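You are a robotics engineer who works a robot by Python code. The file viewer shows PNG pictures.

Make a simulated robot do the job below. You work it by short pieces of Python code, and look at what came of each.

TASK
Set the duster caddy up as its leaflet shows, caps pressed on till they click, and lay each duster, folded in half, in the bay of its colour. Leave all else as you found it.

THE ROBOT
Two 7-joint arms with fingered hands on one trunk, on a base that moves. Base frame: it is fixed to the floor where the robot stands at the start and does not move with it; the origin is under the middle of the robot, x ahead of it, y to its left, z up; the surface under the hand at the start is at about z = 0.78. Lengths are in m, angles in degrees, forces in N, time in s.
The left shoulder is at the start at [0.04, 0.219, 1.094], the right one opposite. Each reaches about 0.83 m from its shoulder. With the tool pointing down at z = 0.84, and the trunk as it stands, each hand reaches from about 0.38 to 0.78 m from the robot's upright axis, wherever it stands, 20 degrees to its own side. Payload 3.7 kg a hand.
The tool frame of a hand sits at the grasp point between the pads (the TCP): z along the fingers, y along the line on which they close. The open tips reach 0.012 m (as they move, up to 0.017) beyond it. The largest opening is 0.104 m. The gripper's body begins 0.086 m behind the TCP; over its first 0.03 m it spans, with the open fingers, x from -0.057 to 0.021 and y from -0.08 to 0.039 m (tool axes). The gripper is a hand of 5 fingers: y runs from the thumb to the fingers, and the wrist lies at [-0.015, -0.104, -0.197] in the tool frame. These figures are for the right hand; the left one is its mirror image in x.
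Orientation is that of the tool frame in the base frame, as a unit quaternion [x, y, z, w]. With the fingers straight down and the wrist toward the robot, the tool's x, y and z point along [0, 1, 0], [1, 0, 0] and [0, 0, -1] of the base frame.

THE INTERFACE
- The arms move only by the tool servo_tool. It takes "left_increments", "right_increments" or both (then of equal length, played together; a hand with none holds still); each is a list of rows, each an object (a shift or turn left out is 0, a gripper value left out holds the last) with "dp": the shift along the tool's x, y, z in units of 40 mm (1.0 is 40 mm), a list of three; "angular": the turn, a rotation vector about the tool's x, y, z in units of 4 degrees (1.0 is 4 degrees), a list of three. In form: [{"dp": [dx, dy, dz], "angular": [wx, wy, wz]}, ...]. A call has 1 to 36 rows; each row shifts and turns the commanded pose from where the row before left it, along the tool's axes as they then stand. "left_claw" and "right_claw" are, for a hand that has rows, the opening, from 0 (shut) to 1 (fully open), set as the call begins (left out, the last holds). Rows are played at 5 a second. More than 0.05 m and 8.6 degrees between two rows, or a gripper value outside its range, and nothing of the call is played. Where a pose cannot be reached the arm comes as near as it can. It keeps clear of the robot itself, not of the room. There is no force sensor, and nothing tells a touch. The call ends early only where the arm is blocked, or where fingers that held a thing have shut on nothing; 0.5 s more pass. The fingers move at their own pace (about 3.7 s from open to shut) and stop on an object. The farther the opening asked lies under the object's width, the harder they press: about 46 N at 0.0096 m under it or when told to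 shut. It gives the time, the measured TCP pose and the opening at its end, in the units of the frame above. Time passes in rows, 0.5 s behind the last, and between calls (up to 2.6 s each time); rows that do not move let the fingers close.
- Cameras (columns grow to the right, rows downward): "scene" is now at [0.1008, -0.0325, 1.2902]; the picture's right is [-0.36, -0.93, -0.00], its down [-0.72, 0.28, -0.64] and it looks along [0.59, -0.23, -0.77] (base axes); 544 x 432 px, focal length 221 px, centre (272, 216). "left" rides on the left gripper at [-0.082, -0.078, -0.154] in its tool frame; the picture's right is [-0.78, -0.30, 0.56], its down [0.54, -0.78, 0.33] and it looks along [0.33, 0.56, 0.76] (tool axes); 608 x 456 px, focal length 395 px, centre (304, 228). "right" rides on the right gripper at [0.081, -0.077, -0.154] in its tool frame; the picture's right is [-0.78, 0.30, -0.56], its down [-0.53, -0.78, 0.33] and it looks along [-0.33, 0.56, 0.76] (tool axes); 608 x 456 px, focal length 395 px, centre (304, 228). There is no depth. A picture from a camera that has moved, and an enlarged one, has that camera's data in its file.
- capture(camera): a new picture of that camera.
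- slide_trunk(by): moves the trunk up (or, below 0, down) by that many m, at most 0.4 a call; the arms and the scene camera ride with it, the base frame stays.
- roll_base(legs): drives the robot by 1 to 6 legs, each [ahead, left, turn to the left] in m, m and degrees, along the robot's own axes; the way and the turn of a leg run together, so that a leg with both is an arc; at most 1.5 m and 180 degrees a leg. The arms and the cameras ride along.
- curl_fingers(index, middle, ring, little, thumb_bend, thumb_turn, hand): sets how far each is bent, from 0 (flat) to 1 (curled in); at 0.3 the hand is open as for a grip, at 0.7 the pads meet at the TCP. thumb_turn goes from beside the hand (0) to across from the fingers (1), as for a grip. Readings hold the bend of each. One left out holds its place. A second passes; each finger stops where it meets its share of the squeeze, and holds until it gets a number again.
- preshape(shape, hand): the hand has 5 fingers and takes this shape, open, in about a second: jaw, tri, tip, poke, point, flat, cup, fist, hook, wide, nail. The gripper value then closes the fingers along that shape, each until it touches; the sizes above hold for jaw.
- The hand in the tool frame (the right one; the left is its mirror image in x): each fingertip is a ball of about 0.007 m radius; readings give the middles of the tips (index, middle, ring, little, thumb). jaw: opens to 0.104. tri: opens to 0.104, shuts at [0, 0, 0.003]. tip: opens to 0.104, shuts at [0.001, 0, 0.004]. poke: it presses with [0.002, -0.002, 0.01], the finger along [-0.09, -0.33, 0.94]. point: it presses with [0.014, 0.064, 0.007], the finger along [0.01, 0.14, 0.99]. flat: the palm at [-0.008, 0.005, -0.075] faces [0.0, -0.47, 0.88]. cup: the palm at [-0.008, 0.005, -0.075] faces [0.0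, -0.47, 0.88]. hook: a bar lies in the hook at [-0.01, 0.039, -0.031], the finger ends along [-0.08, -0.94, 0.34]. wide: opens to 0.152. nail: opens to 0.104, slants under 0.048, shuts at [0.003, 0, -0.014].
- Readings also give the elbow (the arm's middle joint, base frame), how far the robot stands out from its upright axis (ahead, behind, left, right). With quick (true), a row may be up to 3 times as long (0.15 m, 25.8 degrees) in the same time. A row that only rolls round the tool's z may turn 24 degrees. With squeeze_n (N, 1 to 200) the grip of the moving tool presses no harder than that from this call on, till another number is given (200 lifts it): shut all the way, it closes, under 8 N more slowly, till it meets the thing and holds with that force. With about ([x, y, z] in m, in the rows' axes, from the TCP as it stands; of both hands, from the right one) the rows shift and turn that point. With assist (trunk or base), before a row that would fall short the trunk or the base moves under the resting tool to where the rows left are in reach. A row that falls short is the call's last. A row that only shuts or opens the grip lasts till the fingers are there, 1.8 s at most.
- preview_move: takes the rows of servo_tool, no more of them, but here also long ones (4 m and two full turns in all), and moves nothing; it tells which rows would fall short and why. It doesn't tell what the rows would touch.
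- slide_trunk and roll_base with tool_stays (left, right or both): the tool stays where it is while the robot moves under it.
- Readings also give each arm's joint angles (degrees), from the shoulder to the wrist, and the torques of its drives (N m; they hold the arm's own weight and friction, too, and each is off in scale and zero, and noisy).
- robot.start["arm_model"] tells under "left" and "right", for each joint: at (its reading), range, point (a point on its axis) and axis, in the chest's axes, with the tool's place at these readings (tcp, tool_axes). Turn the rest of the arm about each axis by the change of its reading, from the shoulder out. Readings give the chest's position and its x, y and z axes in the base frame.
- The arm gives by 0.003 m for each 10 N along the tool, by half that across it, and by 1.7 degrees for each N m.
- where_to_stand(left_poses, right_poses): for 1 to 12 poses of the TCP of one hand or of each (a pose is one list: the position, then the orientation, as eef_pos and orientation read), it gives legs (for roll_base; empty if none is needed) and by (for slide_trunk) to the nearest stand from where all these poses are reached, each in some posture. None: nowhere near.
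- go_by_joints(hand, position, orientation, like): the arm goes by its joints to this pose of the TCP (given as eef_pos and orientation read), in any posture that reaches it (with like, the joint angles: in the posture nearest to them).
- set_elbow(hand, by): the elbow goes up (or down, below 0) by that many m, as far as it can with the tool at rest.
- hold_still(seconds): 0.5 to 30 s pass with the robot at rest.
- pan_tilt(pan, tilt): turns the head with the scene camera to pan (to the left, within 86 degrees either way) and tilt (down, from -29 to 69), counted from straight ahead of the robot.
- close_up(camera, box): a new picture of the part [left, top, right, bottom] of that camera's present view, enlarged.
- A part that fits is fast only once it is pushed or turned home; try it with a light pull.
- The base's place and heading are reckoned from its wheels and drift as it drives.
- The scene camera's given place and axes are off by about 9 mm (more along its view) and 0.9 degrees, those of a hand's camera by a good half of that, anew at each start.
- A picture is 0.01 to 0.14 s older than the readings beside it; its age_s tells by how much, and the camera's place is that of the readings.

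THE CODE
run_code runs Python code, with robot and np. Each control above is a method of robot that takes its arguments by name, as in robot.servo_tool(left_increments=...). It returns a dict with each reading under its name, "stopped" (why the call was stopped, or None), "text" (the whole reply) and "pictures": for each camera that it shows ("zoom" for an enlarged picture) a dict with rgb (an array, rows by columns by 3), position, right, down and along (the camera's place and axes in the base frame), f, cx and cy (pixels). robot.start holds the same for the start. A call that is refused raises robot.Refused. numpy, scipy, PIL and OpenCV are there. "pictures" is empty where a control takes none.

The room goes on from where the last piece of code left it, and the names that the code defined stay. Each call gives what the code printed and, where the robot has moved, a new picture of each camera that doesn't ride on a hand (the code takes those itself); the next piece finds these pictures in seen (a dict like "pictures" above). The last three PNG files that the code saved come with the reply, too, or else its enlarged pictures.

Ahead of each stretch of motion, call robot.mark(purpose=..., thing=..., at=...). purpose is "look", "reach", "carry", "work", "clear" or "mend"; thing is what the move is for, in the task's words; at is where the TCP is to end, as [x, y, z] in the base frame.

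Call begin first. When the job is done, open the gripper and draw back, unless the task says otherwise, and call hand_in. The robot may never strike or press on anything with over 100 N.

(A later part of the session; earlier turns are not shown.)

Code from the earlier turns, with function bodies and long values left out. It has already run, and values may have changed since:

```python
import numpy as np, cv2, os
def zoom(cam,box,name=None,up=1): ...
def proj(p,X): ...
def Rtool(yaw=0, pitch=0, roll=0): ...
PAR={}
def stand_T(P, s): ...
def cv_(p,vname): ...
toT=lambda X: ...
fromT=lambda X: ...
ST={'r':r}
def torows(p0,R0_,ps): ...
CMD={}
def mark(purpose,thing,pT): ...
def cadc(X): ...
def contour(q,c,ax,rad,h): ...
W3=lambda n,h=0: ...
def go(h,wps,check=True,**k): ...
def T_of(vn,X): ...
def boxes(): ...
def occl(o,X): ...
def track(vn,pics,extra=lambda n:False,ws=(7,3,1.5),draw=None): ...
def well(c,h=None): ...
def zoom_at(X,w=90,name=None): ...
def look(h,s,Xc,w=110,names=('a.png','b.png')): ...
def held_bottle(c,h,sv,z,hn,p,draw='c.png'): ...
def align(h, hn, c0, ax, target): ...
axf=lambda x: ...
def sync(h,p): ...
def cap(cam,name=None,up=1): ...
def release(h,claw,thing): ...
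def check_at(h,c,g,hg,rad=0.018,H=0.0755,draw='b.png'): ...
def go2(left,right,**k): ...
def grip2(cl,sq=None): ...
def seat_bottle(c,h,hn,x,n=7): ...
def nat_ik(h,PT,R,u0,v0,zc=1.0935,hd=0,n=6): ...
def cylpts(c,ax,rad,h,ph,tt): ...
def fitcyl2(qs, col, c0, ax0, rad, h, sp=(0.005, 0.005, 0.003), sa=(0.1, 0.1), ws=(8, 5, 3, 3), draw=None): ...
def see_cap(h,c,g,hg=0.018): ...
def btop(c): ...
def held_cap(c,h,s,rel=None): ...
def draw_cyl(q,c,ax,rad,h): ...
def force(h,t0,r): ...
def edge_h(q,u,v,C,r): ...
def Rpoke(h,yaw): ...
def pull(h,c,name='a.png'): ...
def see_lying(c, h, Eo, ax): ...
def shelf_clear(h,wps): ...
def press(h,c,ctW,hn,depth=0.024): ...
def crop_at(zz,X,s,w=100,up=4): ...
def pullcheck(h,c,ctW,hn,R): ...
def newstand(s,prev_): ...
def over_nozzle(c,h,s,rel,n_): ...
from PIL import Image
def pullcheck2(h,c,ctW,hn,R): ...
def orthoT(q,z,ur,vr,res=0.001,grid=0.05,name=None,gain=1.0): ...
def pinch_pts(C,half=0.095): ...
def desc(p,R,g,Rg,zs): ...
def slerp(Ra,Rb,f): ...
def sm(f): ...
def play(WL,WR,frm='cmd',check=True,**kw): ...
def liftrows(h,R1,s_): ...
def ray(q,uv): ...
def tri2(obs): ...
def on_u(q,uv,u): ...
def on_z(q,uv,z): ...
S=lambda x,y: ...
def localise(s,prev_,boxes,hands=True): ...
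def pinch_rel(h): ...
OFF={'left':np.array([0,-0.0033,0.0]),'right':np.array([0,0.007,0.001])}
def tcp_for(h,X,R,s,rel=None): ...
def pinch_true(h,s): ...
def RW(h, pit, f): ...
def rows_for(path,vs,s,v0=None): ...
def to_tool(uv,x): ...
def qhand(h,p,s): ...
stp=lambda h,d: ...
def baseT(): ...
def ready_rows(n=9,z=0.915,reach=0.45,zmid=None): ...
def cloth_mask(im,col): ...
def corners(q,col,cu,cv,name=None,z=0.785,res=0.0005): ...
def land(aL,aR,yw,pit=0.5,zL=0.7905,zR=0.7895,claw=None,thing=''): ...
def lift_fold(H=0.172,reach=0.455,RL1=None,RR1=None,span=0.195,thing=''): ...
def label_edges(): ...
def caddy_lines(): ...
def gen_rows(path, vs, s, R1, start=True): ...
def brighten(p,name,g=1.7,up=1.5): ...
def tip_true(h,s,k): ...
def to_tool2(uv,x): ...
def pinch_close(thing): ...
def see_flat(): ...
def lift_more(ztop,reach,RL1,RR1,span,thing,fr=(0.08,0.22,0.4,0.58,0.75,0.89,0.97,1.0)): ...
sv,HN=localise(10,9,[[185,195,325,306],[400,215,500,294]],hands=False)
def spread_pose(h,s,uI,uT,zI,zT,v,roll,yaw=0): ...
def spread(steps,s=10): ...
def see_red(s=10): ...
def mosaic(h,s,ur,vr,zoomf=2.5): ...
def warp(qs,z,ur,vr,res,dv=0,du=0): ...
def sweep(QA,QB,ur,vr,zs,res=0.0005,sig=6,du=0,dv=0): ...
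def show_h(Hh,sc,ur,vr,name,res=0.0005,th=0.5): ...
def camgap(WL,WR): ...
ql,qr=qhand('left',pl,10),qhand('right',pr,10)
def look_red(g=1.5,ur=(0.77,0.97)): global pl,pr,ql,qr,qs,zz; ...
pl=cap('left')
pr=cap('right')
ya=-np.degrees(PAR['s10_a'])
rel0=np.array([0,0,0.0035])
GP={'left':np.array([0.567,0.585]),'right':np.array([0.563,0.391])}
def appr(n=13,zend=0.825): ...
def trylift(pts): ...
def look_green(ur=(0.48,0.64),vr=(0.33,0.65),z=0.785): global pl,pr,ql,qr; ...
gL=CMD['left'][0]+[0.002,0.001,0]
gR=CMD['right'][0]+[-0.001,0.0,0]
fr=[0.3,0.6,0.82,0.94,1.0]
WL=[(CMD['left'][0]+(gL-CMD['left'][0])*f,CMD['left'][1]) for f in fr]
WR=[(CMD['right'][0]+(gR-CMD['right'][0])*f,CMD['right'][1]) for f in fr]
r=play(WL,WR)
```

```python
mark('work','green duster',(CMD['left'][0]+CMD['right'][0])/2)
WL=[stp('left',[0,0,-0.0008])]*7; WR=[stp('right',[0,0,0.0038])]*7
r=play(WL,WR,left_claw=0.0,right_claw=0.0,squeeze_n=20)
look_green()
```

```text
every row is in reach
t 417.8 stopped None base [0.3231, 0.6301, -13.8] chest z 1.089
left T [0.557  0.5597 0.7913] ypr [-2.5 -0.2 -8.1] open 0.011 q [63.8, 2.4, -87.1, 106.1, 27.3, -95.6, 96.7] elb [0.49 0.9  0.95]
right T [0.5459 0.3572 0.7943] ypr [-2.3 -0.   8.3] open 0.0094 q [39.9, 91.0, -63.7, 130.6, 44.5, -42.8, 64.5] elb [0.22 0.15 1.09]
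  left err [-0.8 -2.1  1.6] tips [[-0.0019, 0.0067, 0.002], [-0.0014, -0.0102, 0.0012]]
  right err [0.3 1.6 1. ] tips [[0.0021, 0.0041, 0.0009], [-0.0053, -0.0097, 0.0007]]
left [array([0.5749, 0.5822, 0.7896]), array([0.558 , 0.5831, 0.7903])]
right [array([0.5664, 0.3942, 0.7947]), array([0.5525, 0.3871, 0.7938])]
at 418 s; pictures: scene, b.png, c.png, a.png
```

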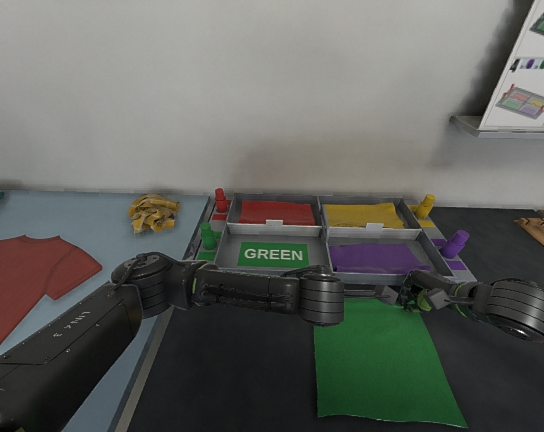

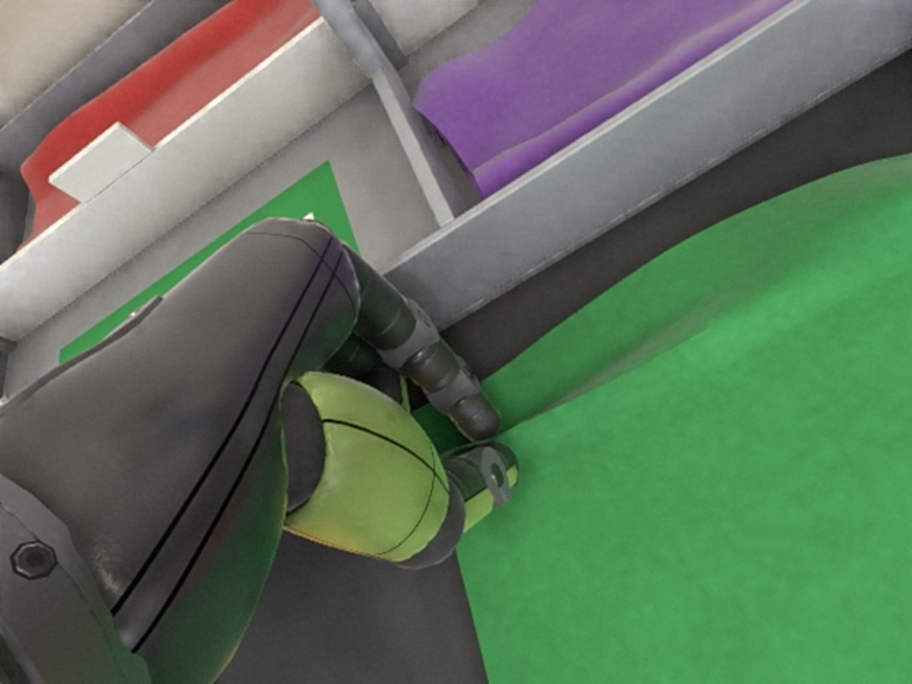

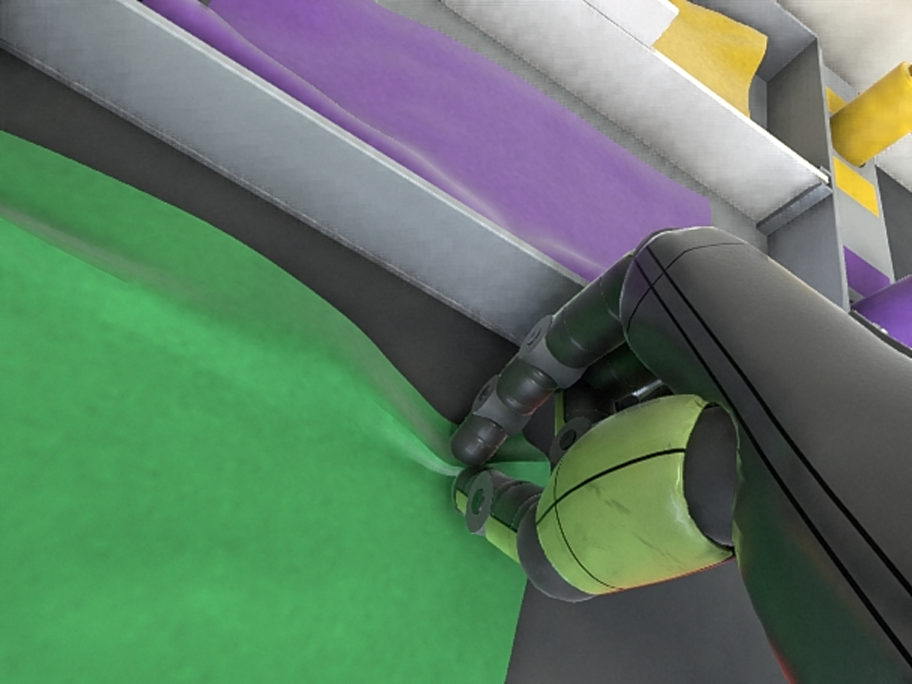

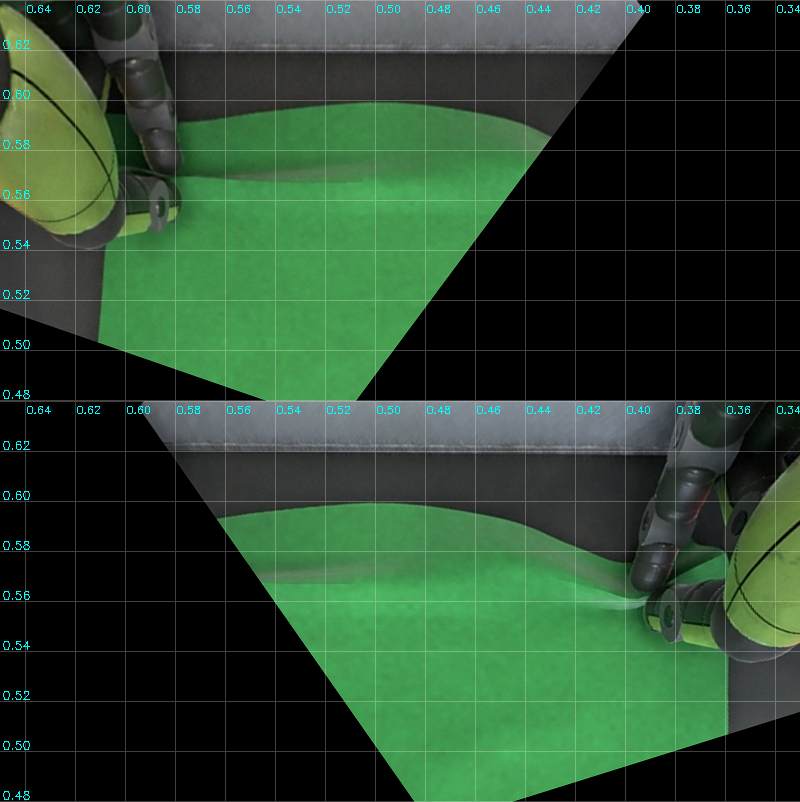

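```python
mark('carry','green duster',(CMD['left'][0]+CMD['right'][0])/2+[0.19,0.22,0.23])
D=[[0,0,0.005],[0,0,0.014],[0.001,0,0.027],[0.002,0,0.04],[0.003,0.001,0.05]]
r=play([stp('left',d) for d in D],[stp('right',d) for d in D])
look_green()
```

```text
every row is in reach
t 419.2 stopped None base [0.323, 0.63, -13.8] chest z 1.0891
left T [0.5611 0.5601 0.8398] ypr [-2.3 -0.2 -8.1] open 0.0095 q [67.4, 1.6, -81.4, 108.3, 32.0, -100.7, 94.4] elb [0.5  0.89 0.97]
right T [0.5487 0.3554 0.8415] ypr [-2.5 -0.2  8.3] open 0.0041 q [44.1, 93.7, -58.0, 132.9, 56.3, -48.2, 58.4] elb [0.21 0.15 1.1 ]
  left err [ 0.3 -2.6  0.1] tips [[-0.0021, 0.0063, 0.0026], [-0.0008, -0.0096, 0.0016]]
  right err [ 0.1 -1.2 -1.8] tips [[0.002, 0.0028, 0.002], [-0.005, -0.0092, 0.002]]
left [array([0.5786, 0.5825, 0.8375]), array([0.5627, 0.5842, 0.8384])]
right [array([0.5679, 0.3926, 0.8408]), array([0.5558, 0.3859, 0.8398])]
at 419 s; pictures: scene, b.png, c.png, a.png
```

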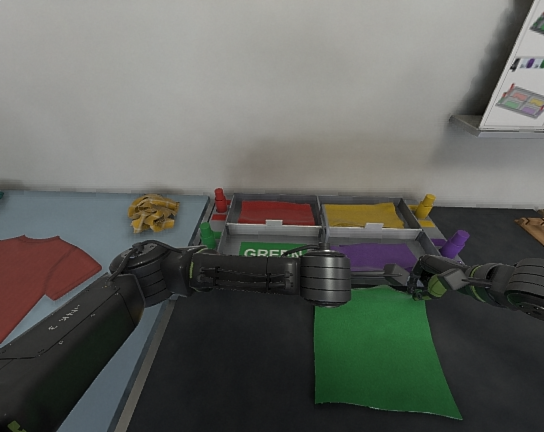

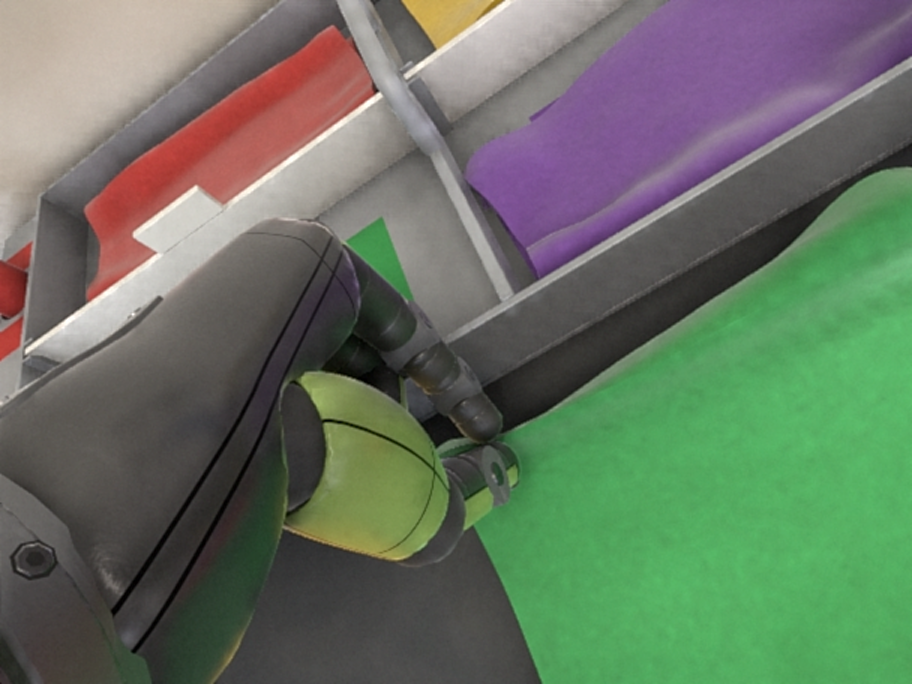

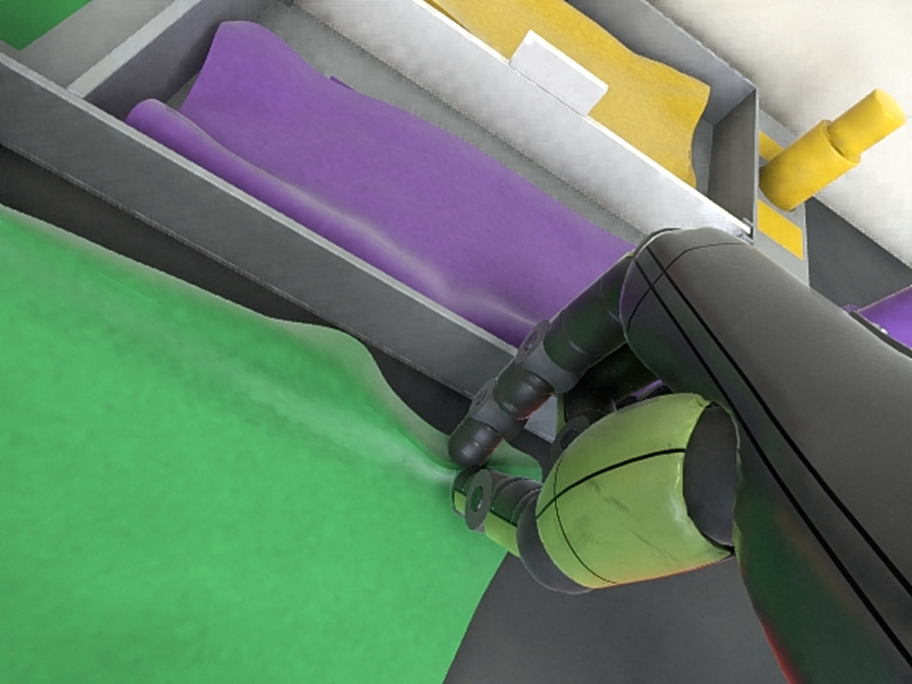

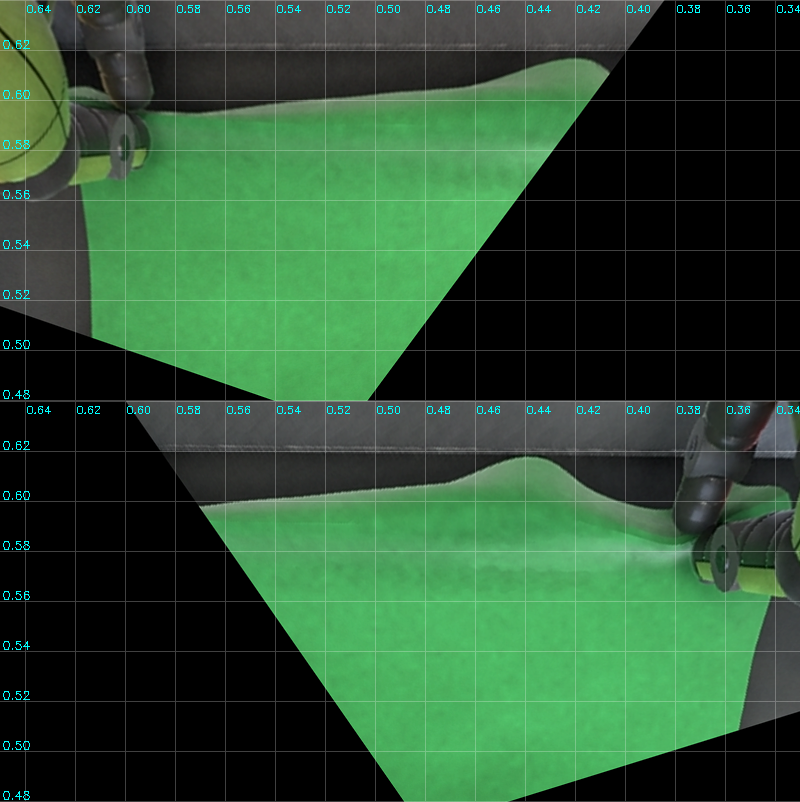

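```python
REL={h:pinch_rel(h) for h in('left','right')}
print(ST['r']['right_fingertips'],ST['r']['left_fingertips'])
R1={'left':(-4,0),'right':(8,2)}
path=[(0.568,0.848,20,0.005),(0.572,0.868,20,0.03),(0.578,0.895,20,0.08),(0.585,0.925,20,0.16),(0.593,0.955,20,0.27),(0.601,0.984,20,0.4),(0.61,1.01,20,0.54),(0.62,1.033,20,0.68),(0.632,1.05,20,0.8),(0.647,1.06,20,0.9),(0.665,1.063,20,0.96),(0.686,1.061,20,0.99),(0.707,1.055,20,1),(0.726,1.046,20,1),(0.741,1.037,20,1),(0.751,1.029,20,1),(0.756,1.024,20,1),(0.757,1.022,20,1)]
def carry_rows(path,pits):
    a,b=gen_rows([(u,z,p,f) for (u,z,_,f),p in zip(path,pits)],{'left':0.802,'right':0.610},10,R1); return a,b
pits=[8,8,8,8,9,10,11,12,13,14,15,16,17,18,19,20,20,20]
WL,WR=carry_rows(path,pits)
print(camgap(WL,WR)); print([round(np.linalg.norm(b[0]-a[0]),3) for a,b in zip(WL,WL[1:])])
print(robot.preview_move(left_increments=torows(*CMD['left'],WL),right_increments=torows(*CMD['right'],WR))['text'])
zh=zoom('scene',[380,235,470,310]); brighten(zh,'a.png',1.8,1.5)
```

```text
[[0.002, 0.0028, 0.002], [-0.0086, -0.0028, -0.059], [-0.025, -0.005, -0.0661], [-0.037, -0.0061, -0.0702], [-0.005, -0.0092, 0.002]] [[-0.0021, 0.0063, 0.0026], [0.0088, -0.0013, -0.0581], [0.0253, -0.0041, -0.066], [0.0375, -0.0061, -0.071], [-0.0008, -0.0096, 0.0016]]
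[0.086 0.086 0.084 0.082 0.08  0.077 0.075 0.072 0.071 0.07  0.07  0.07
 0.07  0.071 0.071 0.072 0.072 0.072]
[np.float64(0.021), np.float64(0.03), np.float64(0.035), np.float64(0.039), np.float64(0.041), np.float64(0.041), np.float64(0.039), np.float64(0.033), np.float64(0.028), np.float64(0.022), np.float64(0.022), np.float64(0.022), np.float64(0.021), np.float64(0.017), np.float64(0.013), np.float64(0.007), np.float64(0.002)]
every row is in reach
left fingertips at the last pose, as now bent (base frame): [[0.918, 0.569, 1.025], [0.895, 0.589, 1.078], [0.896, 0.606, 1.085], [0.896, 0.618, 1.089], [0.904, 0.575, 1.019]]
right fingertips at the last pose, as now bent (base frame): [[0.865, 0.38, 1.022], [0.837, 0.371, 1.076], [0.831, 0.355, 1.082], [0.827, 0.343, 1.085], [0.853, 0.375, 1.017]]
at 419 s; pictures: scene, a.png
```

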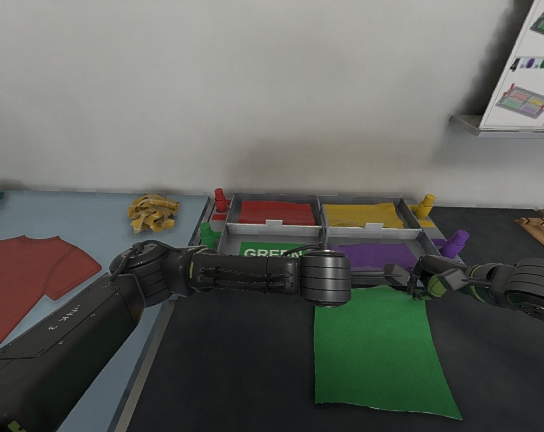

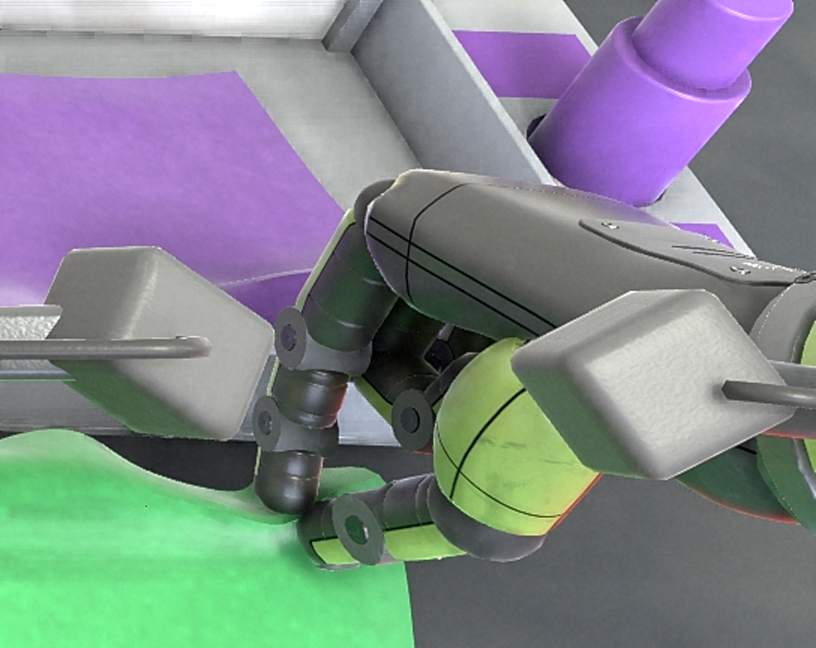

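```python
mark('carry','green duster',(WL[-1][0]+WR[-1][0])/2)
r=play(WL,WR)
for h in('left','right'): print(h,pinch_true(h,10).round(4))
z2=zoom('scene',[205,120,345,285]); brighten(z2,'a.png',1.5,1.5)
pl=cap('left'); pr=cap('right'); brighten(pl,'b.png',1.3); brighten(pr,'c.png',1.3)
```

```text
every row is in reach
t 424.0 stopped None base [0.323, 0.63, -13.8] chest z 1.0903
left T [0.7523 0.7716 1.0244] ypr [-5.3 20.   0. ] open 0.009 q [90.9, 34.2, -75.1, 105.7, 43.3, -79.6, 65.0] elb [0.48 1.07 1.1 ]
right T [0.748  0.5696 1.0224] ypr [ 6.4 20.   2.2] open 0.002 q [78.5, 36.7, -59.3, 108.4, 40.8, -81.7, 54.9] elb [0.47 0.29 1.05]
  left err [-0.  -2.  -0.1] tips [[-0.0016, 0.0067, 0.0016], [-0.0021, -0.0097, 0.002]]
  right err [-0.5 -2.  -1.6] tips [[0.002, 0.0028, 0.002], [-0.0055, -0.008, 0.0024]]
left [0.757  0.7996 1.0222]
right [0.7572 0.6078 1.0204]
at 425 s; pictures: scene, a.png, b.png, c.png
```

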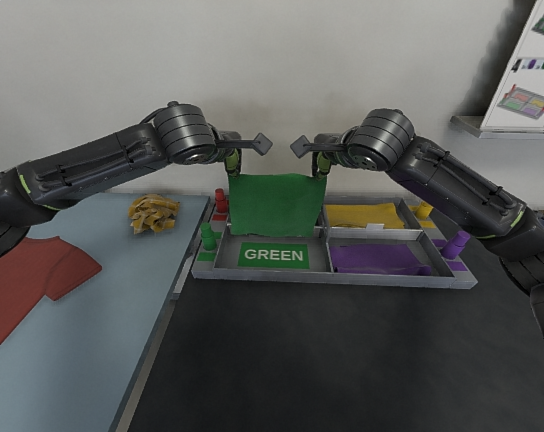

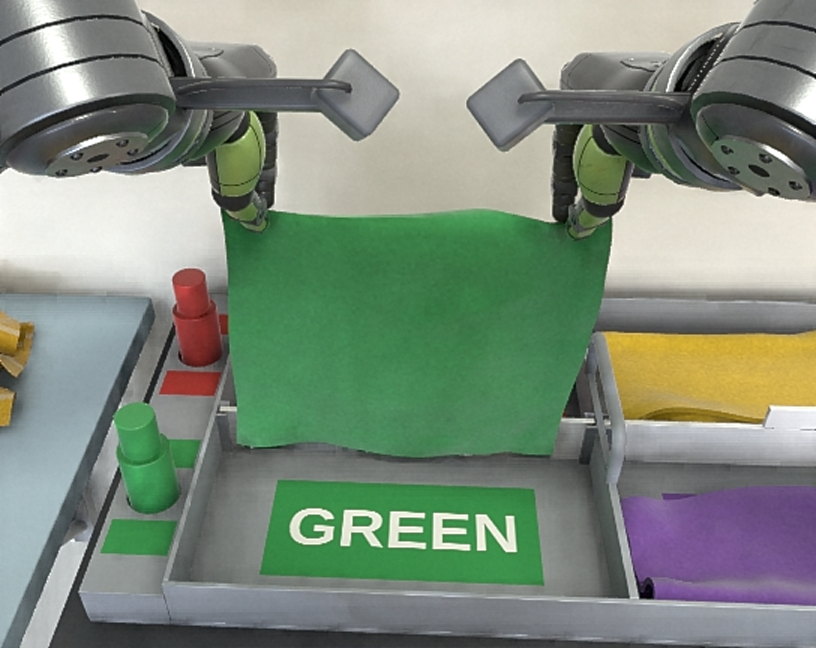

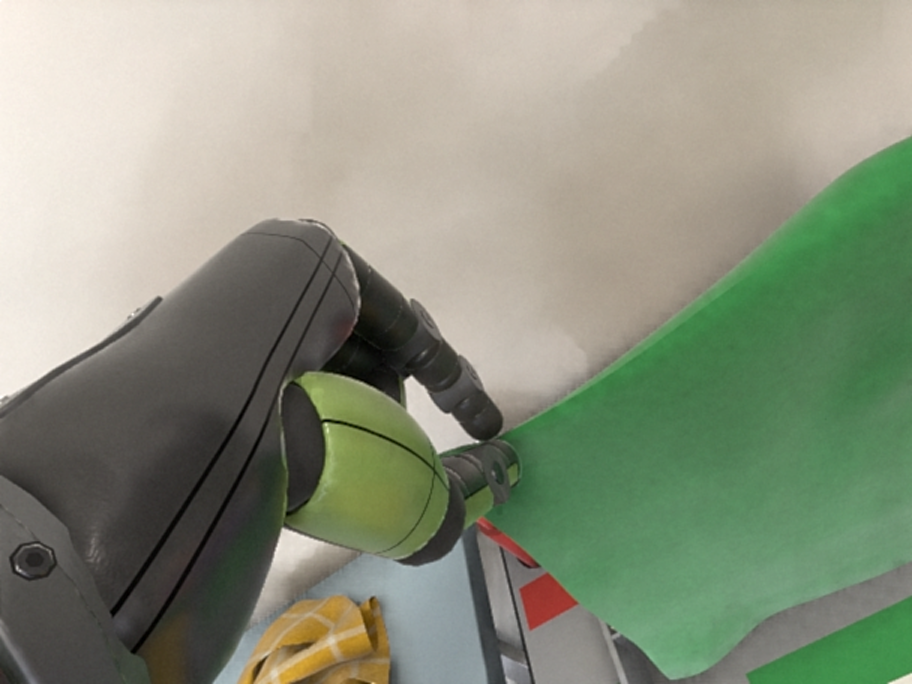

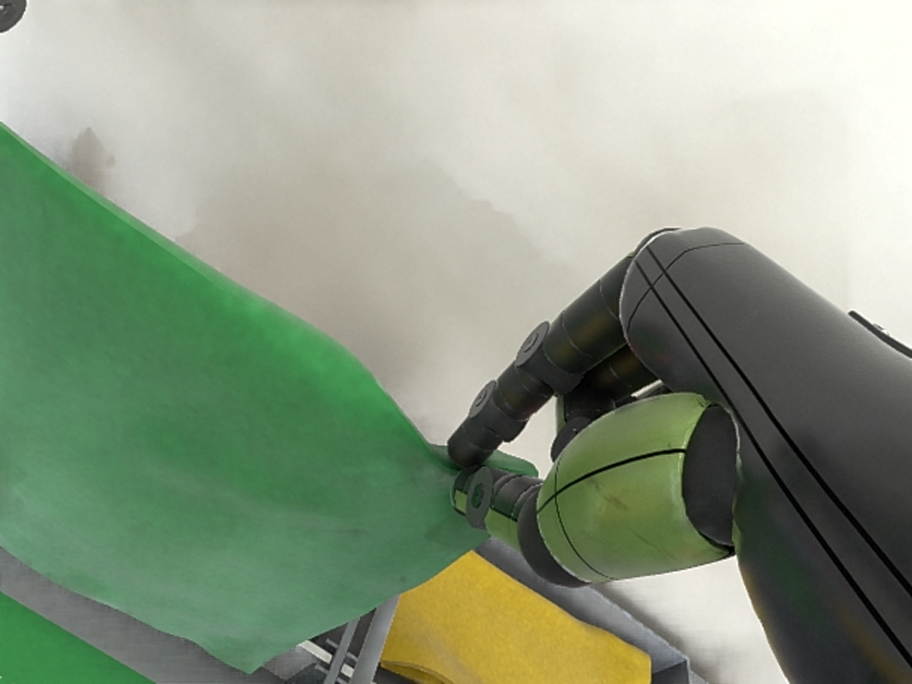

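```python
ql,qr=qhand('left',pl,10),qhand('right',pr,10); q2=cv_(z2,sv)
print(tri2([(q2,np.array([238,445])/1.5),(ql,np.array([673,678])/1.5)]))
print(tri2([(q2,np.array([555,456])/1.5),(qr,np.array([250,672])/1.5)]))
z3=zoom('scene',[222,215,325,250]); brighten(z3,'a.png',1.7,1.7)
z4=zoom('scene',[305,135,355,185]); brighten(z4,'b.png',1.7,1.3)
```

```text
(array([0.7487, 0.8338, 0.8247]), [0.4, 0.4])
(array([0.7661, 0.5925, 0.8058]), [0.6, 0.6])
at 425 s; pictures: a.png, b.png
```

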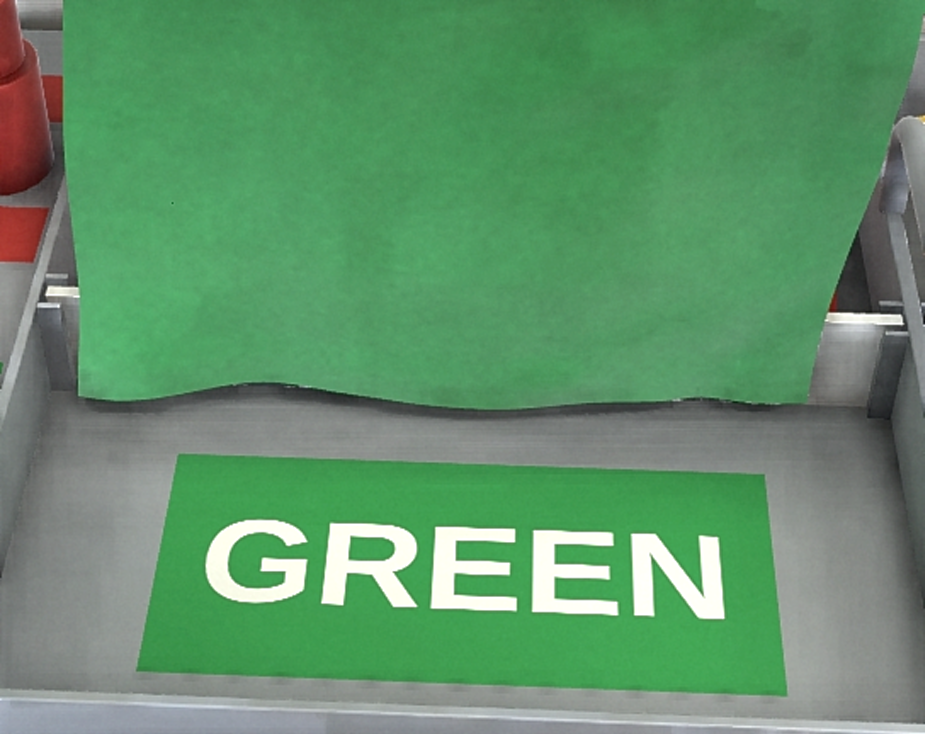

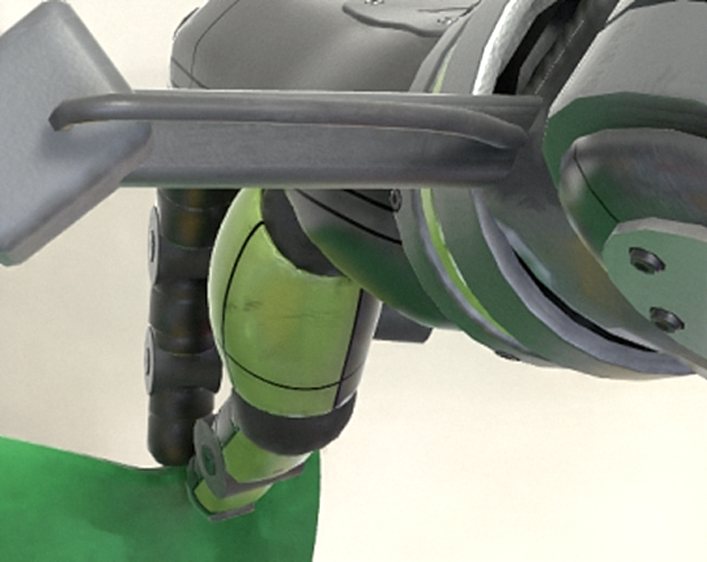

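```python
q3=cv_(z3,sv); m3=cloth_mask(z3['rgb'],'G')
ml,mr=cloth_mask(pl['rgb'],'G'),cloth_mask(pr['rgb'],'G')
def inside(m,q,X):
    uv=proj(q,fromT(X)); x,y=int(uv[0]),int(uv[1])
    return None if not(0<=x<m.shape[1] and 0<=y<m.shape[0]) else bool(m[y,x])
for x in range(50,475,25):
    col=m3[:262,x]; y=np.nonzero(col[200:])[0].max()+200+0.5
    out=[]
    for m,q in((ml,ql),(mr,qr)):
        prev=None; hit=None
        for u in np.arange(0.80,0.73,-0.001):
            X=on_u(q3,[x,y],u); s_=inside(m,q,X)
            if prev is True and s_ is False: hit=X; break
            prev=s_
        out.append(hit)
    print(x,y,out)
```

```text
50 232.5 [None, None]
75 235.5 [array([0.783 , 0.8305, 0.7765]), None]
100 232.5 [None, None]
125 227.5 [None, None]
150 224.5 [None, None]
175 226.5 [None, None]
200 231.5 [None, None]
225 234.5 [None, None]
250 237.5 [None, None]
275 239.5 [None, None]
300 239.5 [None, array([0.766 , 0.6939, 0.7976])]
325 235.5 [None, array([0.762 , 0.6797, 0.8059])]
350 235.5 [None, None]
375 235.5 [None, None]
400 232.5 [None, None]
425 233.5 [None, None]
450 236.5 [None, None]
at 425 s; pictures: none, as the robot has not moved
```

```python
pts=[(48,233.5),(75,235.5),(150,224.5),(225,234.5),(290,240.5),(400,232.5),(474,237)]
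zl=zoom('left',[400,300,608,456]); zr=zoom('right',[0,300,208,456])
for p_,h,name in((zl,'left','b.png'),(zr,'right','c.png')):
    q=qhand(h,p_,10); im=np.clip(cv2.resize(p_['rgb'],None,fx=1.5,fy=1.5).astype(float)*1.4,0,255).astype(np.uint8)
    for k,pt in enumerate(pts):
        for u in(0.745,0.755,0.765,0.775,0.785):
            X=on_u(q3,pt,u); uv=proj(q,fromT(X))*1.5
            if np.abs(uv).max()<3000:
                cv2.circle(im,tuple(uv.round().astype(int).tolist()),3,(255,255,0),-1); cv2.putText(im,'%d:%d'%(k,round(X[2]*1000)),tuple((uv+[4,0]).round().astype(int).tolist()),0,0.4,(255,255,255),1)
    Image.fromarray(im).save(name)
print([on_u(q3,pt,0.765) for pt in pts])
```

```text
[array([0.765 , 0.8414, 0.7966]), array([0.765 , 0.8256, 0.7956]), array([0.765 , 0.7809, 0.807 ]), array([0.765 , 0.7375, 0.8007]), array([0.765 , 0.6997, 0.7975]), array([0.765 , 0.6366, 0.8073]), array([0.765 , 0.594 , 0.8056])]
at 425 s; pictures: b.png, c.png
```

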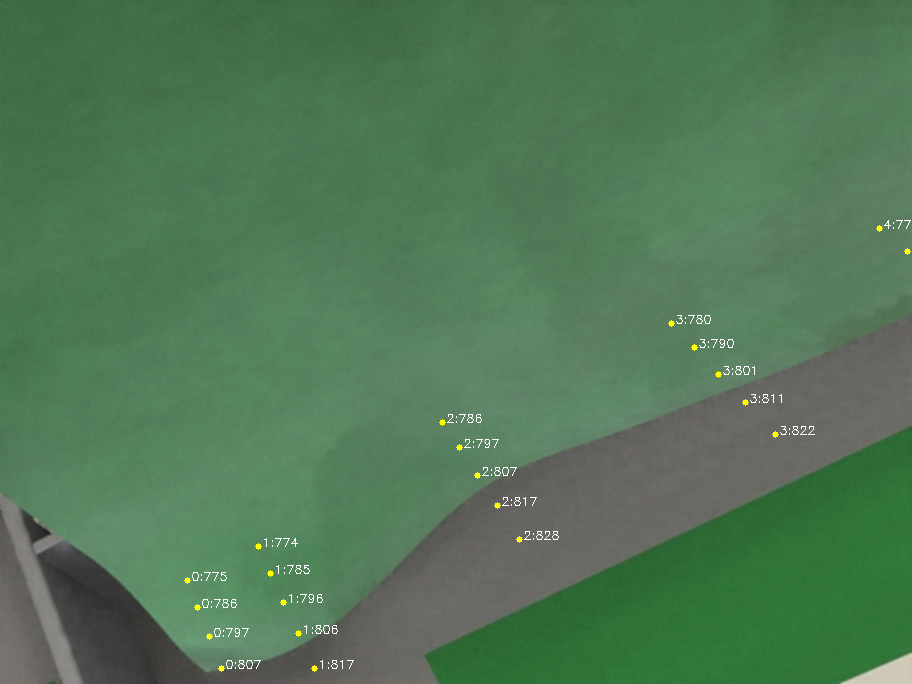

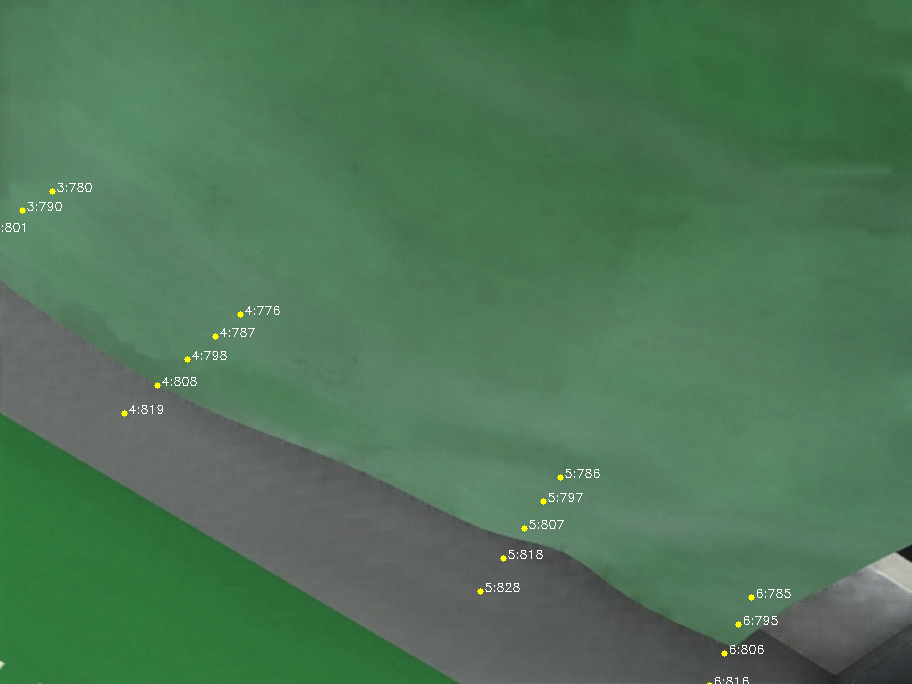

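```python
REL={h:pinch_rel(h) for h in('left','right')}
R1={'left':(-3,-3),'right':(10,1)}
path=[(0.762,1.02,20,0),(0.771,1.016,20,0),(0.777,1.011,20,0),(0.777,1.007,20,0),(0.771,1.002,20,0.02),(0.761,0.993,20,0.07),(0.746,0.976,19,0.17),(0.728,0.955,16,0.34),(0.709,0.934,13,0.54),(0.691,0.914,10,0.73),(0.676,0.898,8,0.89),(0.667,0.889,7,0.97),(0.664,0.886,7,1.0)]
WL,WR=gen_rows(path,{'left':0.802,'right':0.611},10,R1)
WR=[(p+np.array([0,0,0.0015*min(1,(i+1)/3)]),R) for i,(p,R) in enumerate(WR)]
print(camgap(WL,WR))
print(robot.preview_move(left_increments=torows(*CMD['left'],WL),right_increments=torows(*CMD['right'],WR))['text'])
```

```text
[0.072 0.072 0.072 0.072 0.072 0.072 0.073 0.073 0.074 0.073 0.073 0.072
 0.072]
every row is in reach
left fingertips at the last pose, as now bent (base frame): [[0.829, 0.594, 0.887], [0.818, 0.612, 0.945], [0.821, 0.629, 0.951], [0.822, 0.641, 0.955], [0.815, 0.599, 0.885]]
right fingertips at the last pose, as now bent (base frame): [[0.775, 0.406, 0.886], [0.761, 0.396, 0.945], [0.756, 0.379, 0.952], [0.754, 0.367, 0.955], [0.763, 0.4, 0.884]]
at 425 s; pictures: scene
```

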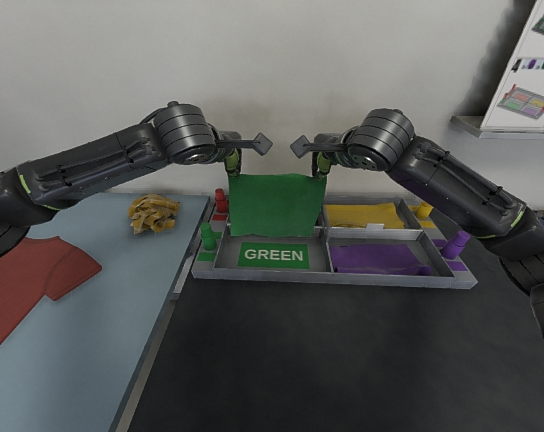

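```python
mark('work','green duster',(WL[-1][0]+WR[-1][0])/2)
r=play(WL,WR)
for h in('left','right'): print(h,pinch_true(h,10).round(4))
look_red(1.3,(0.61,0.81)); brighten(zoom('scene',[195,180,350,295]),'d.png',1.5,1.3)
```

```text
every row is in reach
t 428.2 stopped None base [0.323, 0.63, -13.8] chest z 1.0895
left T [0.6594 0.774  0.8876] ypr [-4.4  6.8 -3. ] open 0.0088 q [77.7, 39.8, -79.6, 120.4, 41.4, -82.4, 76.2] elb [0.46 1.09 1.04]
right T [0.6547 0.574  0.8871] ypr [8.7 6.8 1.3] open 0.0018 q [66.3, 41.9, -66.1, 122.2, 39.7, -84.7, 63.1] elb [0.44 0.27 1.  ]
  left err [-0.5 -2.5 -0.3] tips [[-0.0016, 0.0067, 0.0016], [-0.0021, -0.0097, 0.002]]
  right err [-0.7 -1.4 -1.9] tips [[0.0019, 0.0012, 0.0016], [-0.0055, -0.008, 0.0024]]
left [0.6636 0.7995 0.8857]
right [0.6626 0.6094 0.8857]
at 429 s; pictures: scene, c.png, a.png, d.png
```

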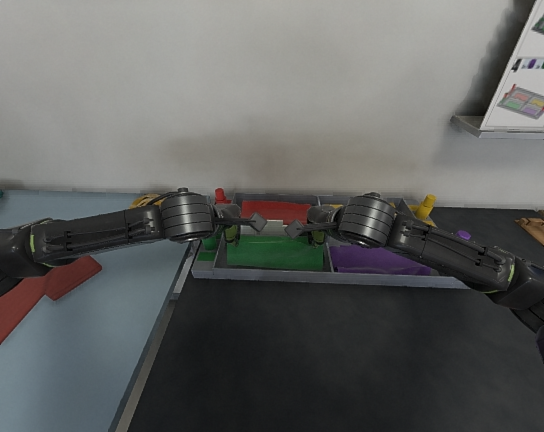

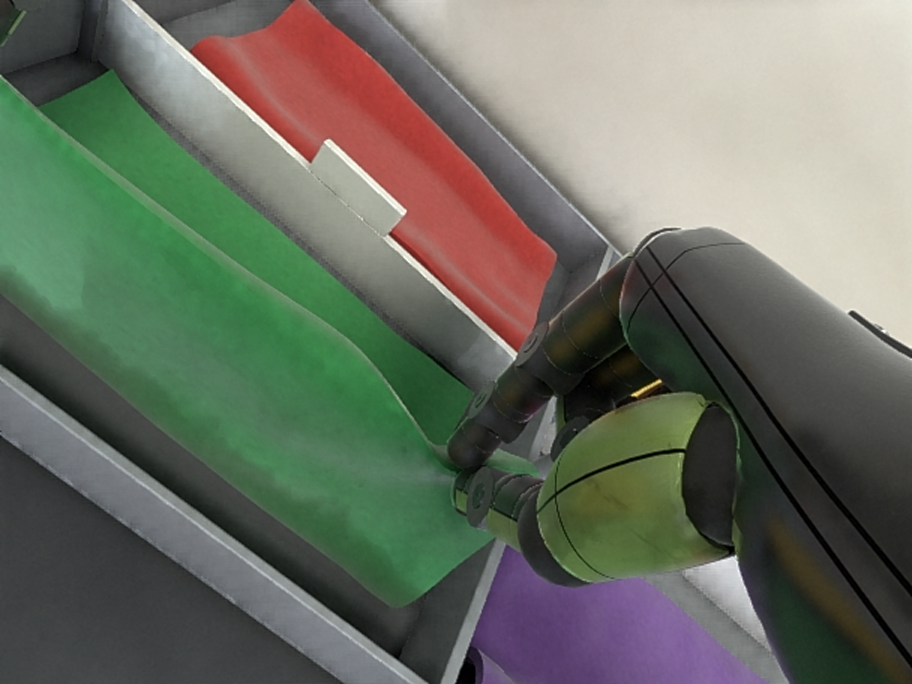

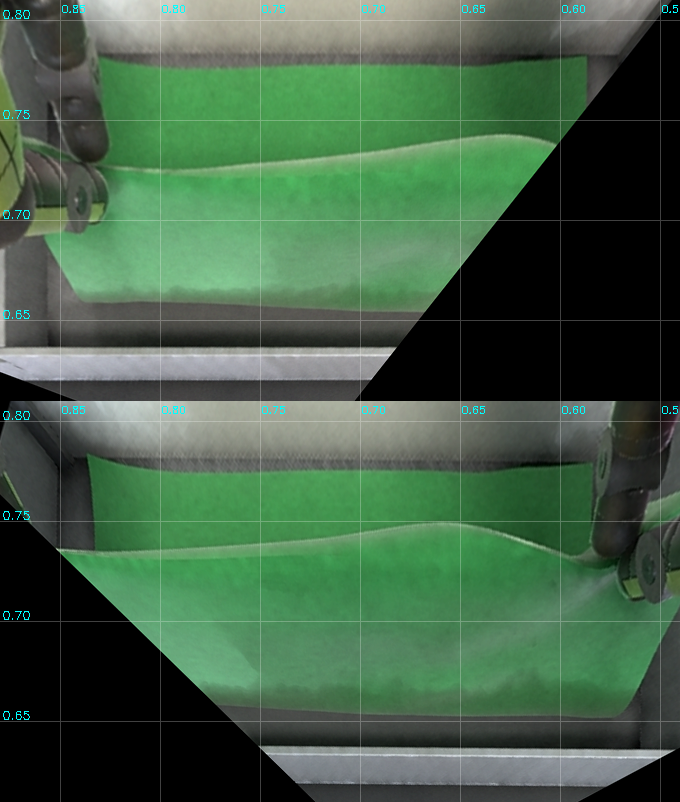

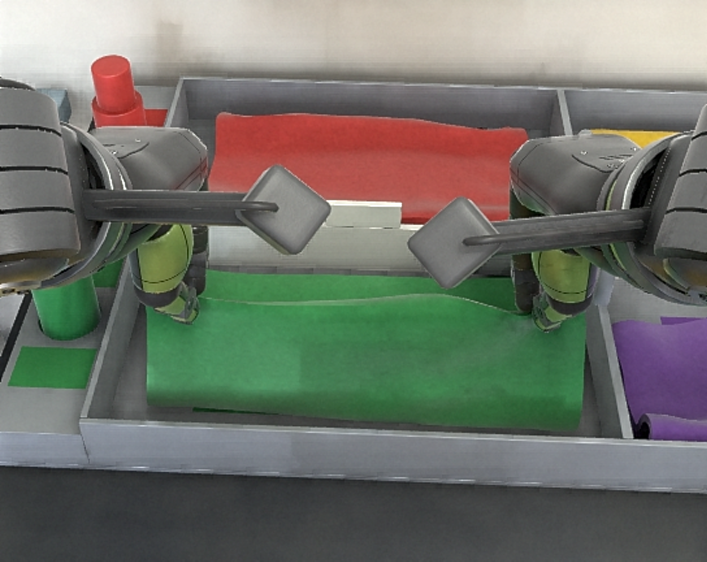

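```python
REL={h:pinch_rel(h) for h in('left','right')}
HP=np.array([(-0.037,-0.006,-0.070,0.007),(-0.040,0.010,-0.054,0.009),(-0.043,0.030,-0.061,0.010),(-0.046,0.028,-0.10,0.012),(-0.025,-0.005,-0.066,0.007),(-0.026,0.013,-0.046,0.009),(-0.027,0.033,-0.053,0.010),(-0.010,0.013,-0.04,0.009),(-0.046,0.0,-0.09,0.012),(-0.046,-0.03,-0.11,0.012)])
def truep(h,p,R,x):
    Rs,ts=stand_T(PAR,10); return toT(Rs@fromT(p+R@x+OFF[h])+ts)
def segd(X,a,b):
    a,b=np.array(a),np.array(b); t=np.clip((X-a)@(b-a)/((b-a)@(b-a)),0,1); return np.linalg.norm(X-a-t*(b-a))
def clr(h,W):
    out=[]
    for p,R in W:
        d=[]
        for x in HP:
            xx=x[:3]*([1,1,1] if h=='right' else [-1,1,1]); X=truep(h,p,R,xx)
            if h=='right': d.append(min(segd(X,(0.736,0.559,0.826),(0.736,0.559,0.863)),segd(X,(0.736,0.559,0.863),(0.836,0.559,0.863)))-0.006-x[3])
            else: d.append(min(segd(X,(0.706,0.89,0.79),(0.706,0.89,0.86))-0.017,segd(X,(0.706,0.89,0.86),(0.706,0.89,0.893))-0.0125)-x[3])
        out.append(round(min(d)*1000))
    return out
R1={'left':(-4,-2),'right':(18,-4)}
path=[(0.667,0.886,16,0.05),(0.677,0.884,16,0.2),(0.693,0.877,16,0.42),(0.712,0.866,16,0.66),(0.730,0.853,16,0.86),(0.743,0.841,16,0.97),(0.749,0.831,16,1.0)]
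path2=[(0.748,0.824,16,1.0),(0.743,0.817,16,1.0),(0.737,0.811,16,1.0),(0.735,0.809,16,1.0)]
WL,WR=gen_rows(path+path2,{'left':0.803,'right':0.615},10,R1)
WR=[(p+np.array([0,0,0.0015]),R) for p,R in WR]
print(camgap(WL,WR)); print(clr('left',WL),clr('right',WR))
print(robot.preview_move(left_increments=torows(*CMD['left'],WL),right_increments=torows(*CMD['right'],WR))['text'])
zl=zoom('left',[230,230,430,380]); brighten(zl,'a.png',1.4,1.3)
```

```text
[0.071 0.072 0.073 0.076 0.078 0.079 0.079 0.079 0.079 0.079 0.079]
[50, 47, 39, 32, 31, 28, 24, 20, 16, 12, 11] [80, 76, 65, 52, 40, 30, 22, 17, 12, 9, 9]
every row is in reach
left fingertips at the last pose, as now bent (base frame): [[0.898, 0.576, 0.811], [0.878, 0.596, 0.866], [0.88, 0.613, 0.872], [0.881, 0.626, 0.876], [0.884, 0.582, 0.806]]
right fingertips at the last pose, as now bent (base frame): [[0.844, 0.392, 0.809], [0.822, 0.385, 0.867], [0.819, 0.369, 0.874], [0.817, 0.357, 0.878], [0.834, 0.385, 0.807]]
at 429 s; pictures: scene, a.png
```

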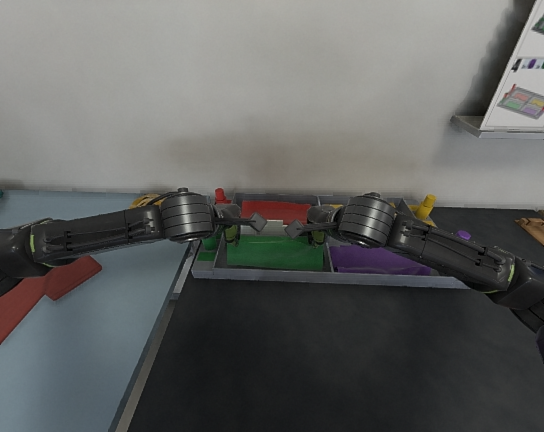

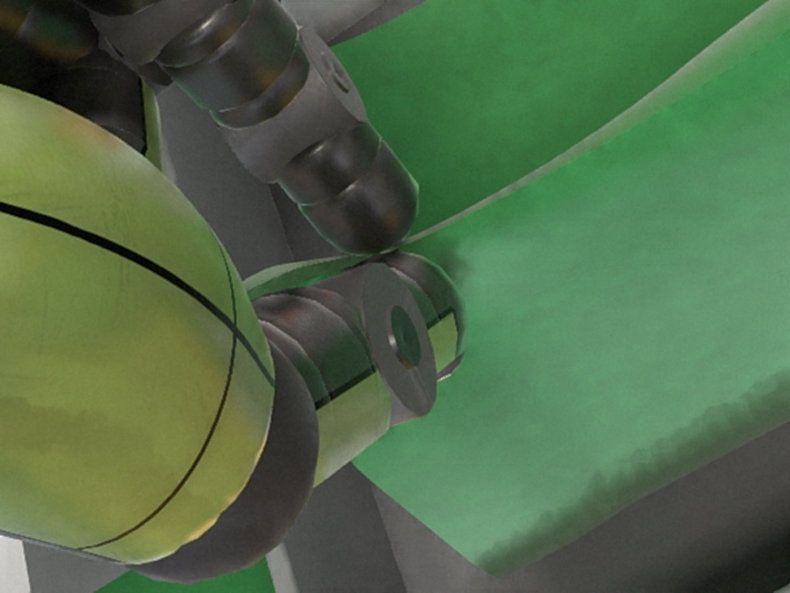

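```python
path=[(0.667,0.886,16,0.05),(0.677,0.884,16,0.2),(0.693,0.878,16,0.42),(0.712,0.868,16,0.66),(0.730,0.856,16,0.86),(0.743,0.846,16,0.97),(0.750,0.837,16,1.0),(0.749,0.828,16,1.0),(0.744,0.819,16,1.0),(0.738,0.812,16,1.0),(0.735,0.809,16,1.0)]
WL,WR=gen_rows(path,{'left':0.803,'right':0.615},10,R1)
WR=[(p+np.array([0,0,0.0015]),R) for p,R in WR]
mark('work','green duster',(WL[-1][0]+WR[-1][0])/2)
r=play(WL,WR)
for h in('left','right'): print(h,pinch_true(h,10).round(4))
look_red(1.3,(0.61,0.81)); brighten(zoom('scene',[195,180,350,295]),'a.png',1.5,1.3)
```

```text
every row is in reach
t 431.1 stopped None base [0.323, 0.63, -13.8] chest z 1.0903
left T [0.7308 0.7736 0.8106] ypr [-5.4 16.1 -2.2] open 0.0088 q [68.1, 36.8, -84.9, 106.3, 20.4, -65.8, 77.1] elb [0.46 1.08 0.99]
right T [0.7256 0.5775 0.8111] ypr [16.5 15.9 -3.8] open 0.0018 q [57.8, 39.4, -71.4, 107.9, 21.7, -62.7, 55.5] elb [0.43 0.28 0.96]
  left err [ 0.3 -2.  -0.5] tips [[-0.0016, 0.0067, 0.0016], [-0.0021, -0.0097, 0.002]]
  right err [-1.  -0.7 -1.1] tips [[0.0019, 0.0012, 0.0016], [-0.0055, -0.008, 0.0024]]
left [0.7353 0.801  0.8085]
right [0.734  0.6143 0.8094]
at 431 s; pictures: scene, b.png, c.png, a.png
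```

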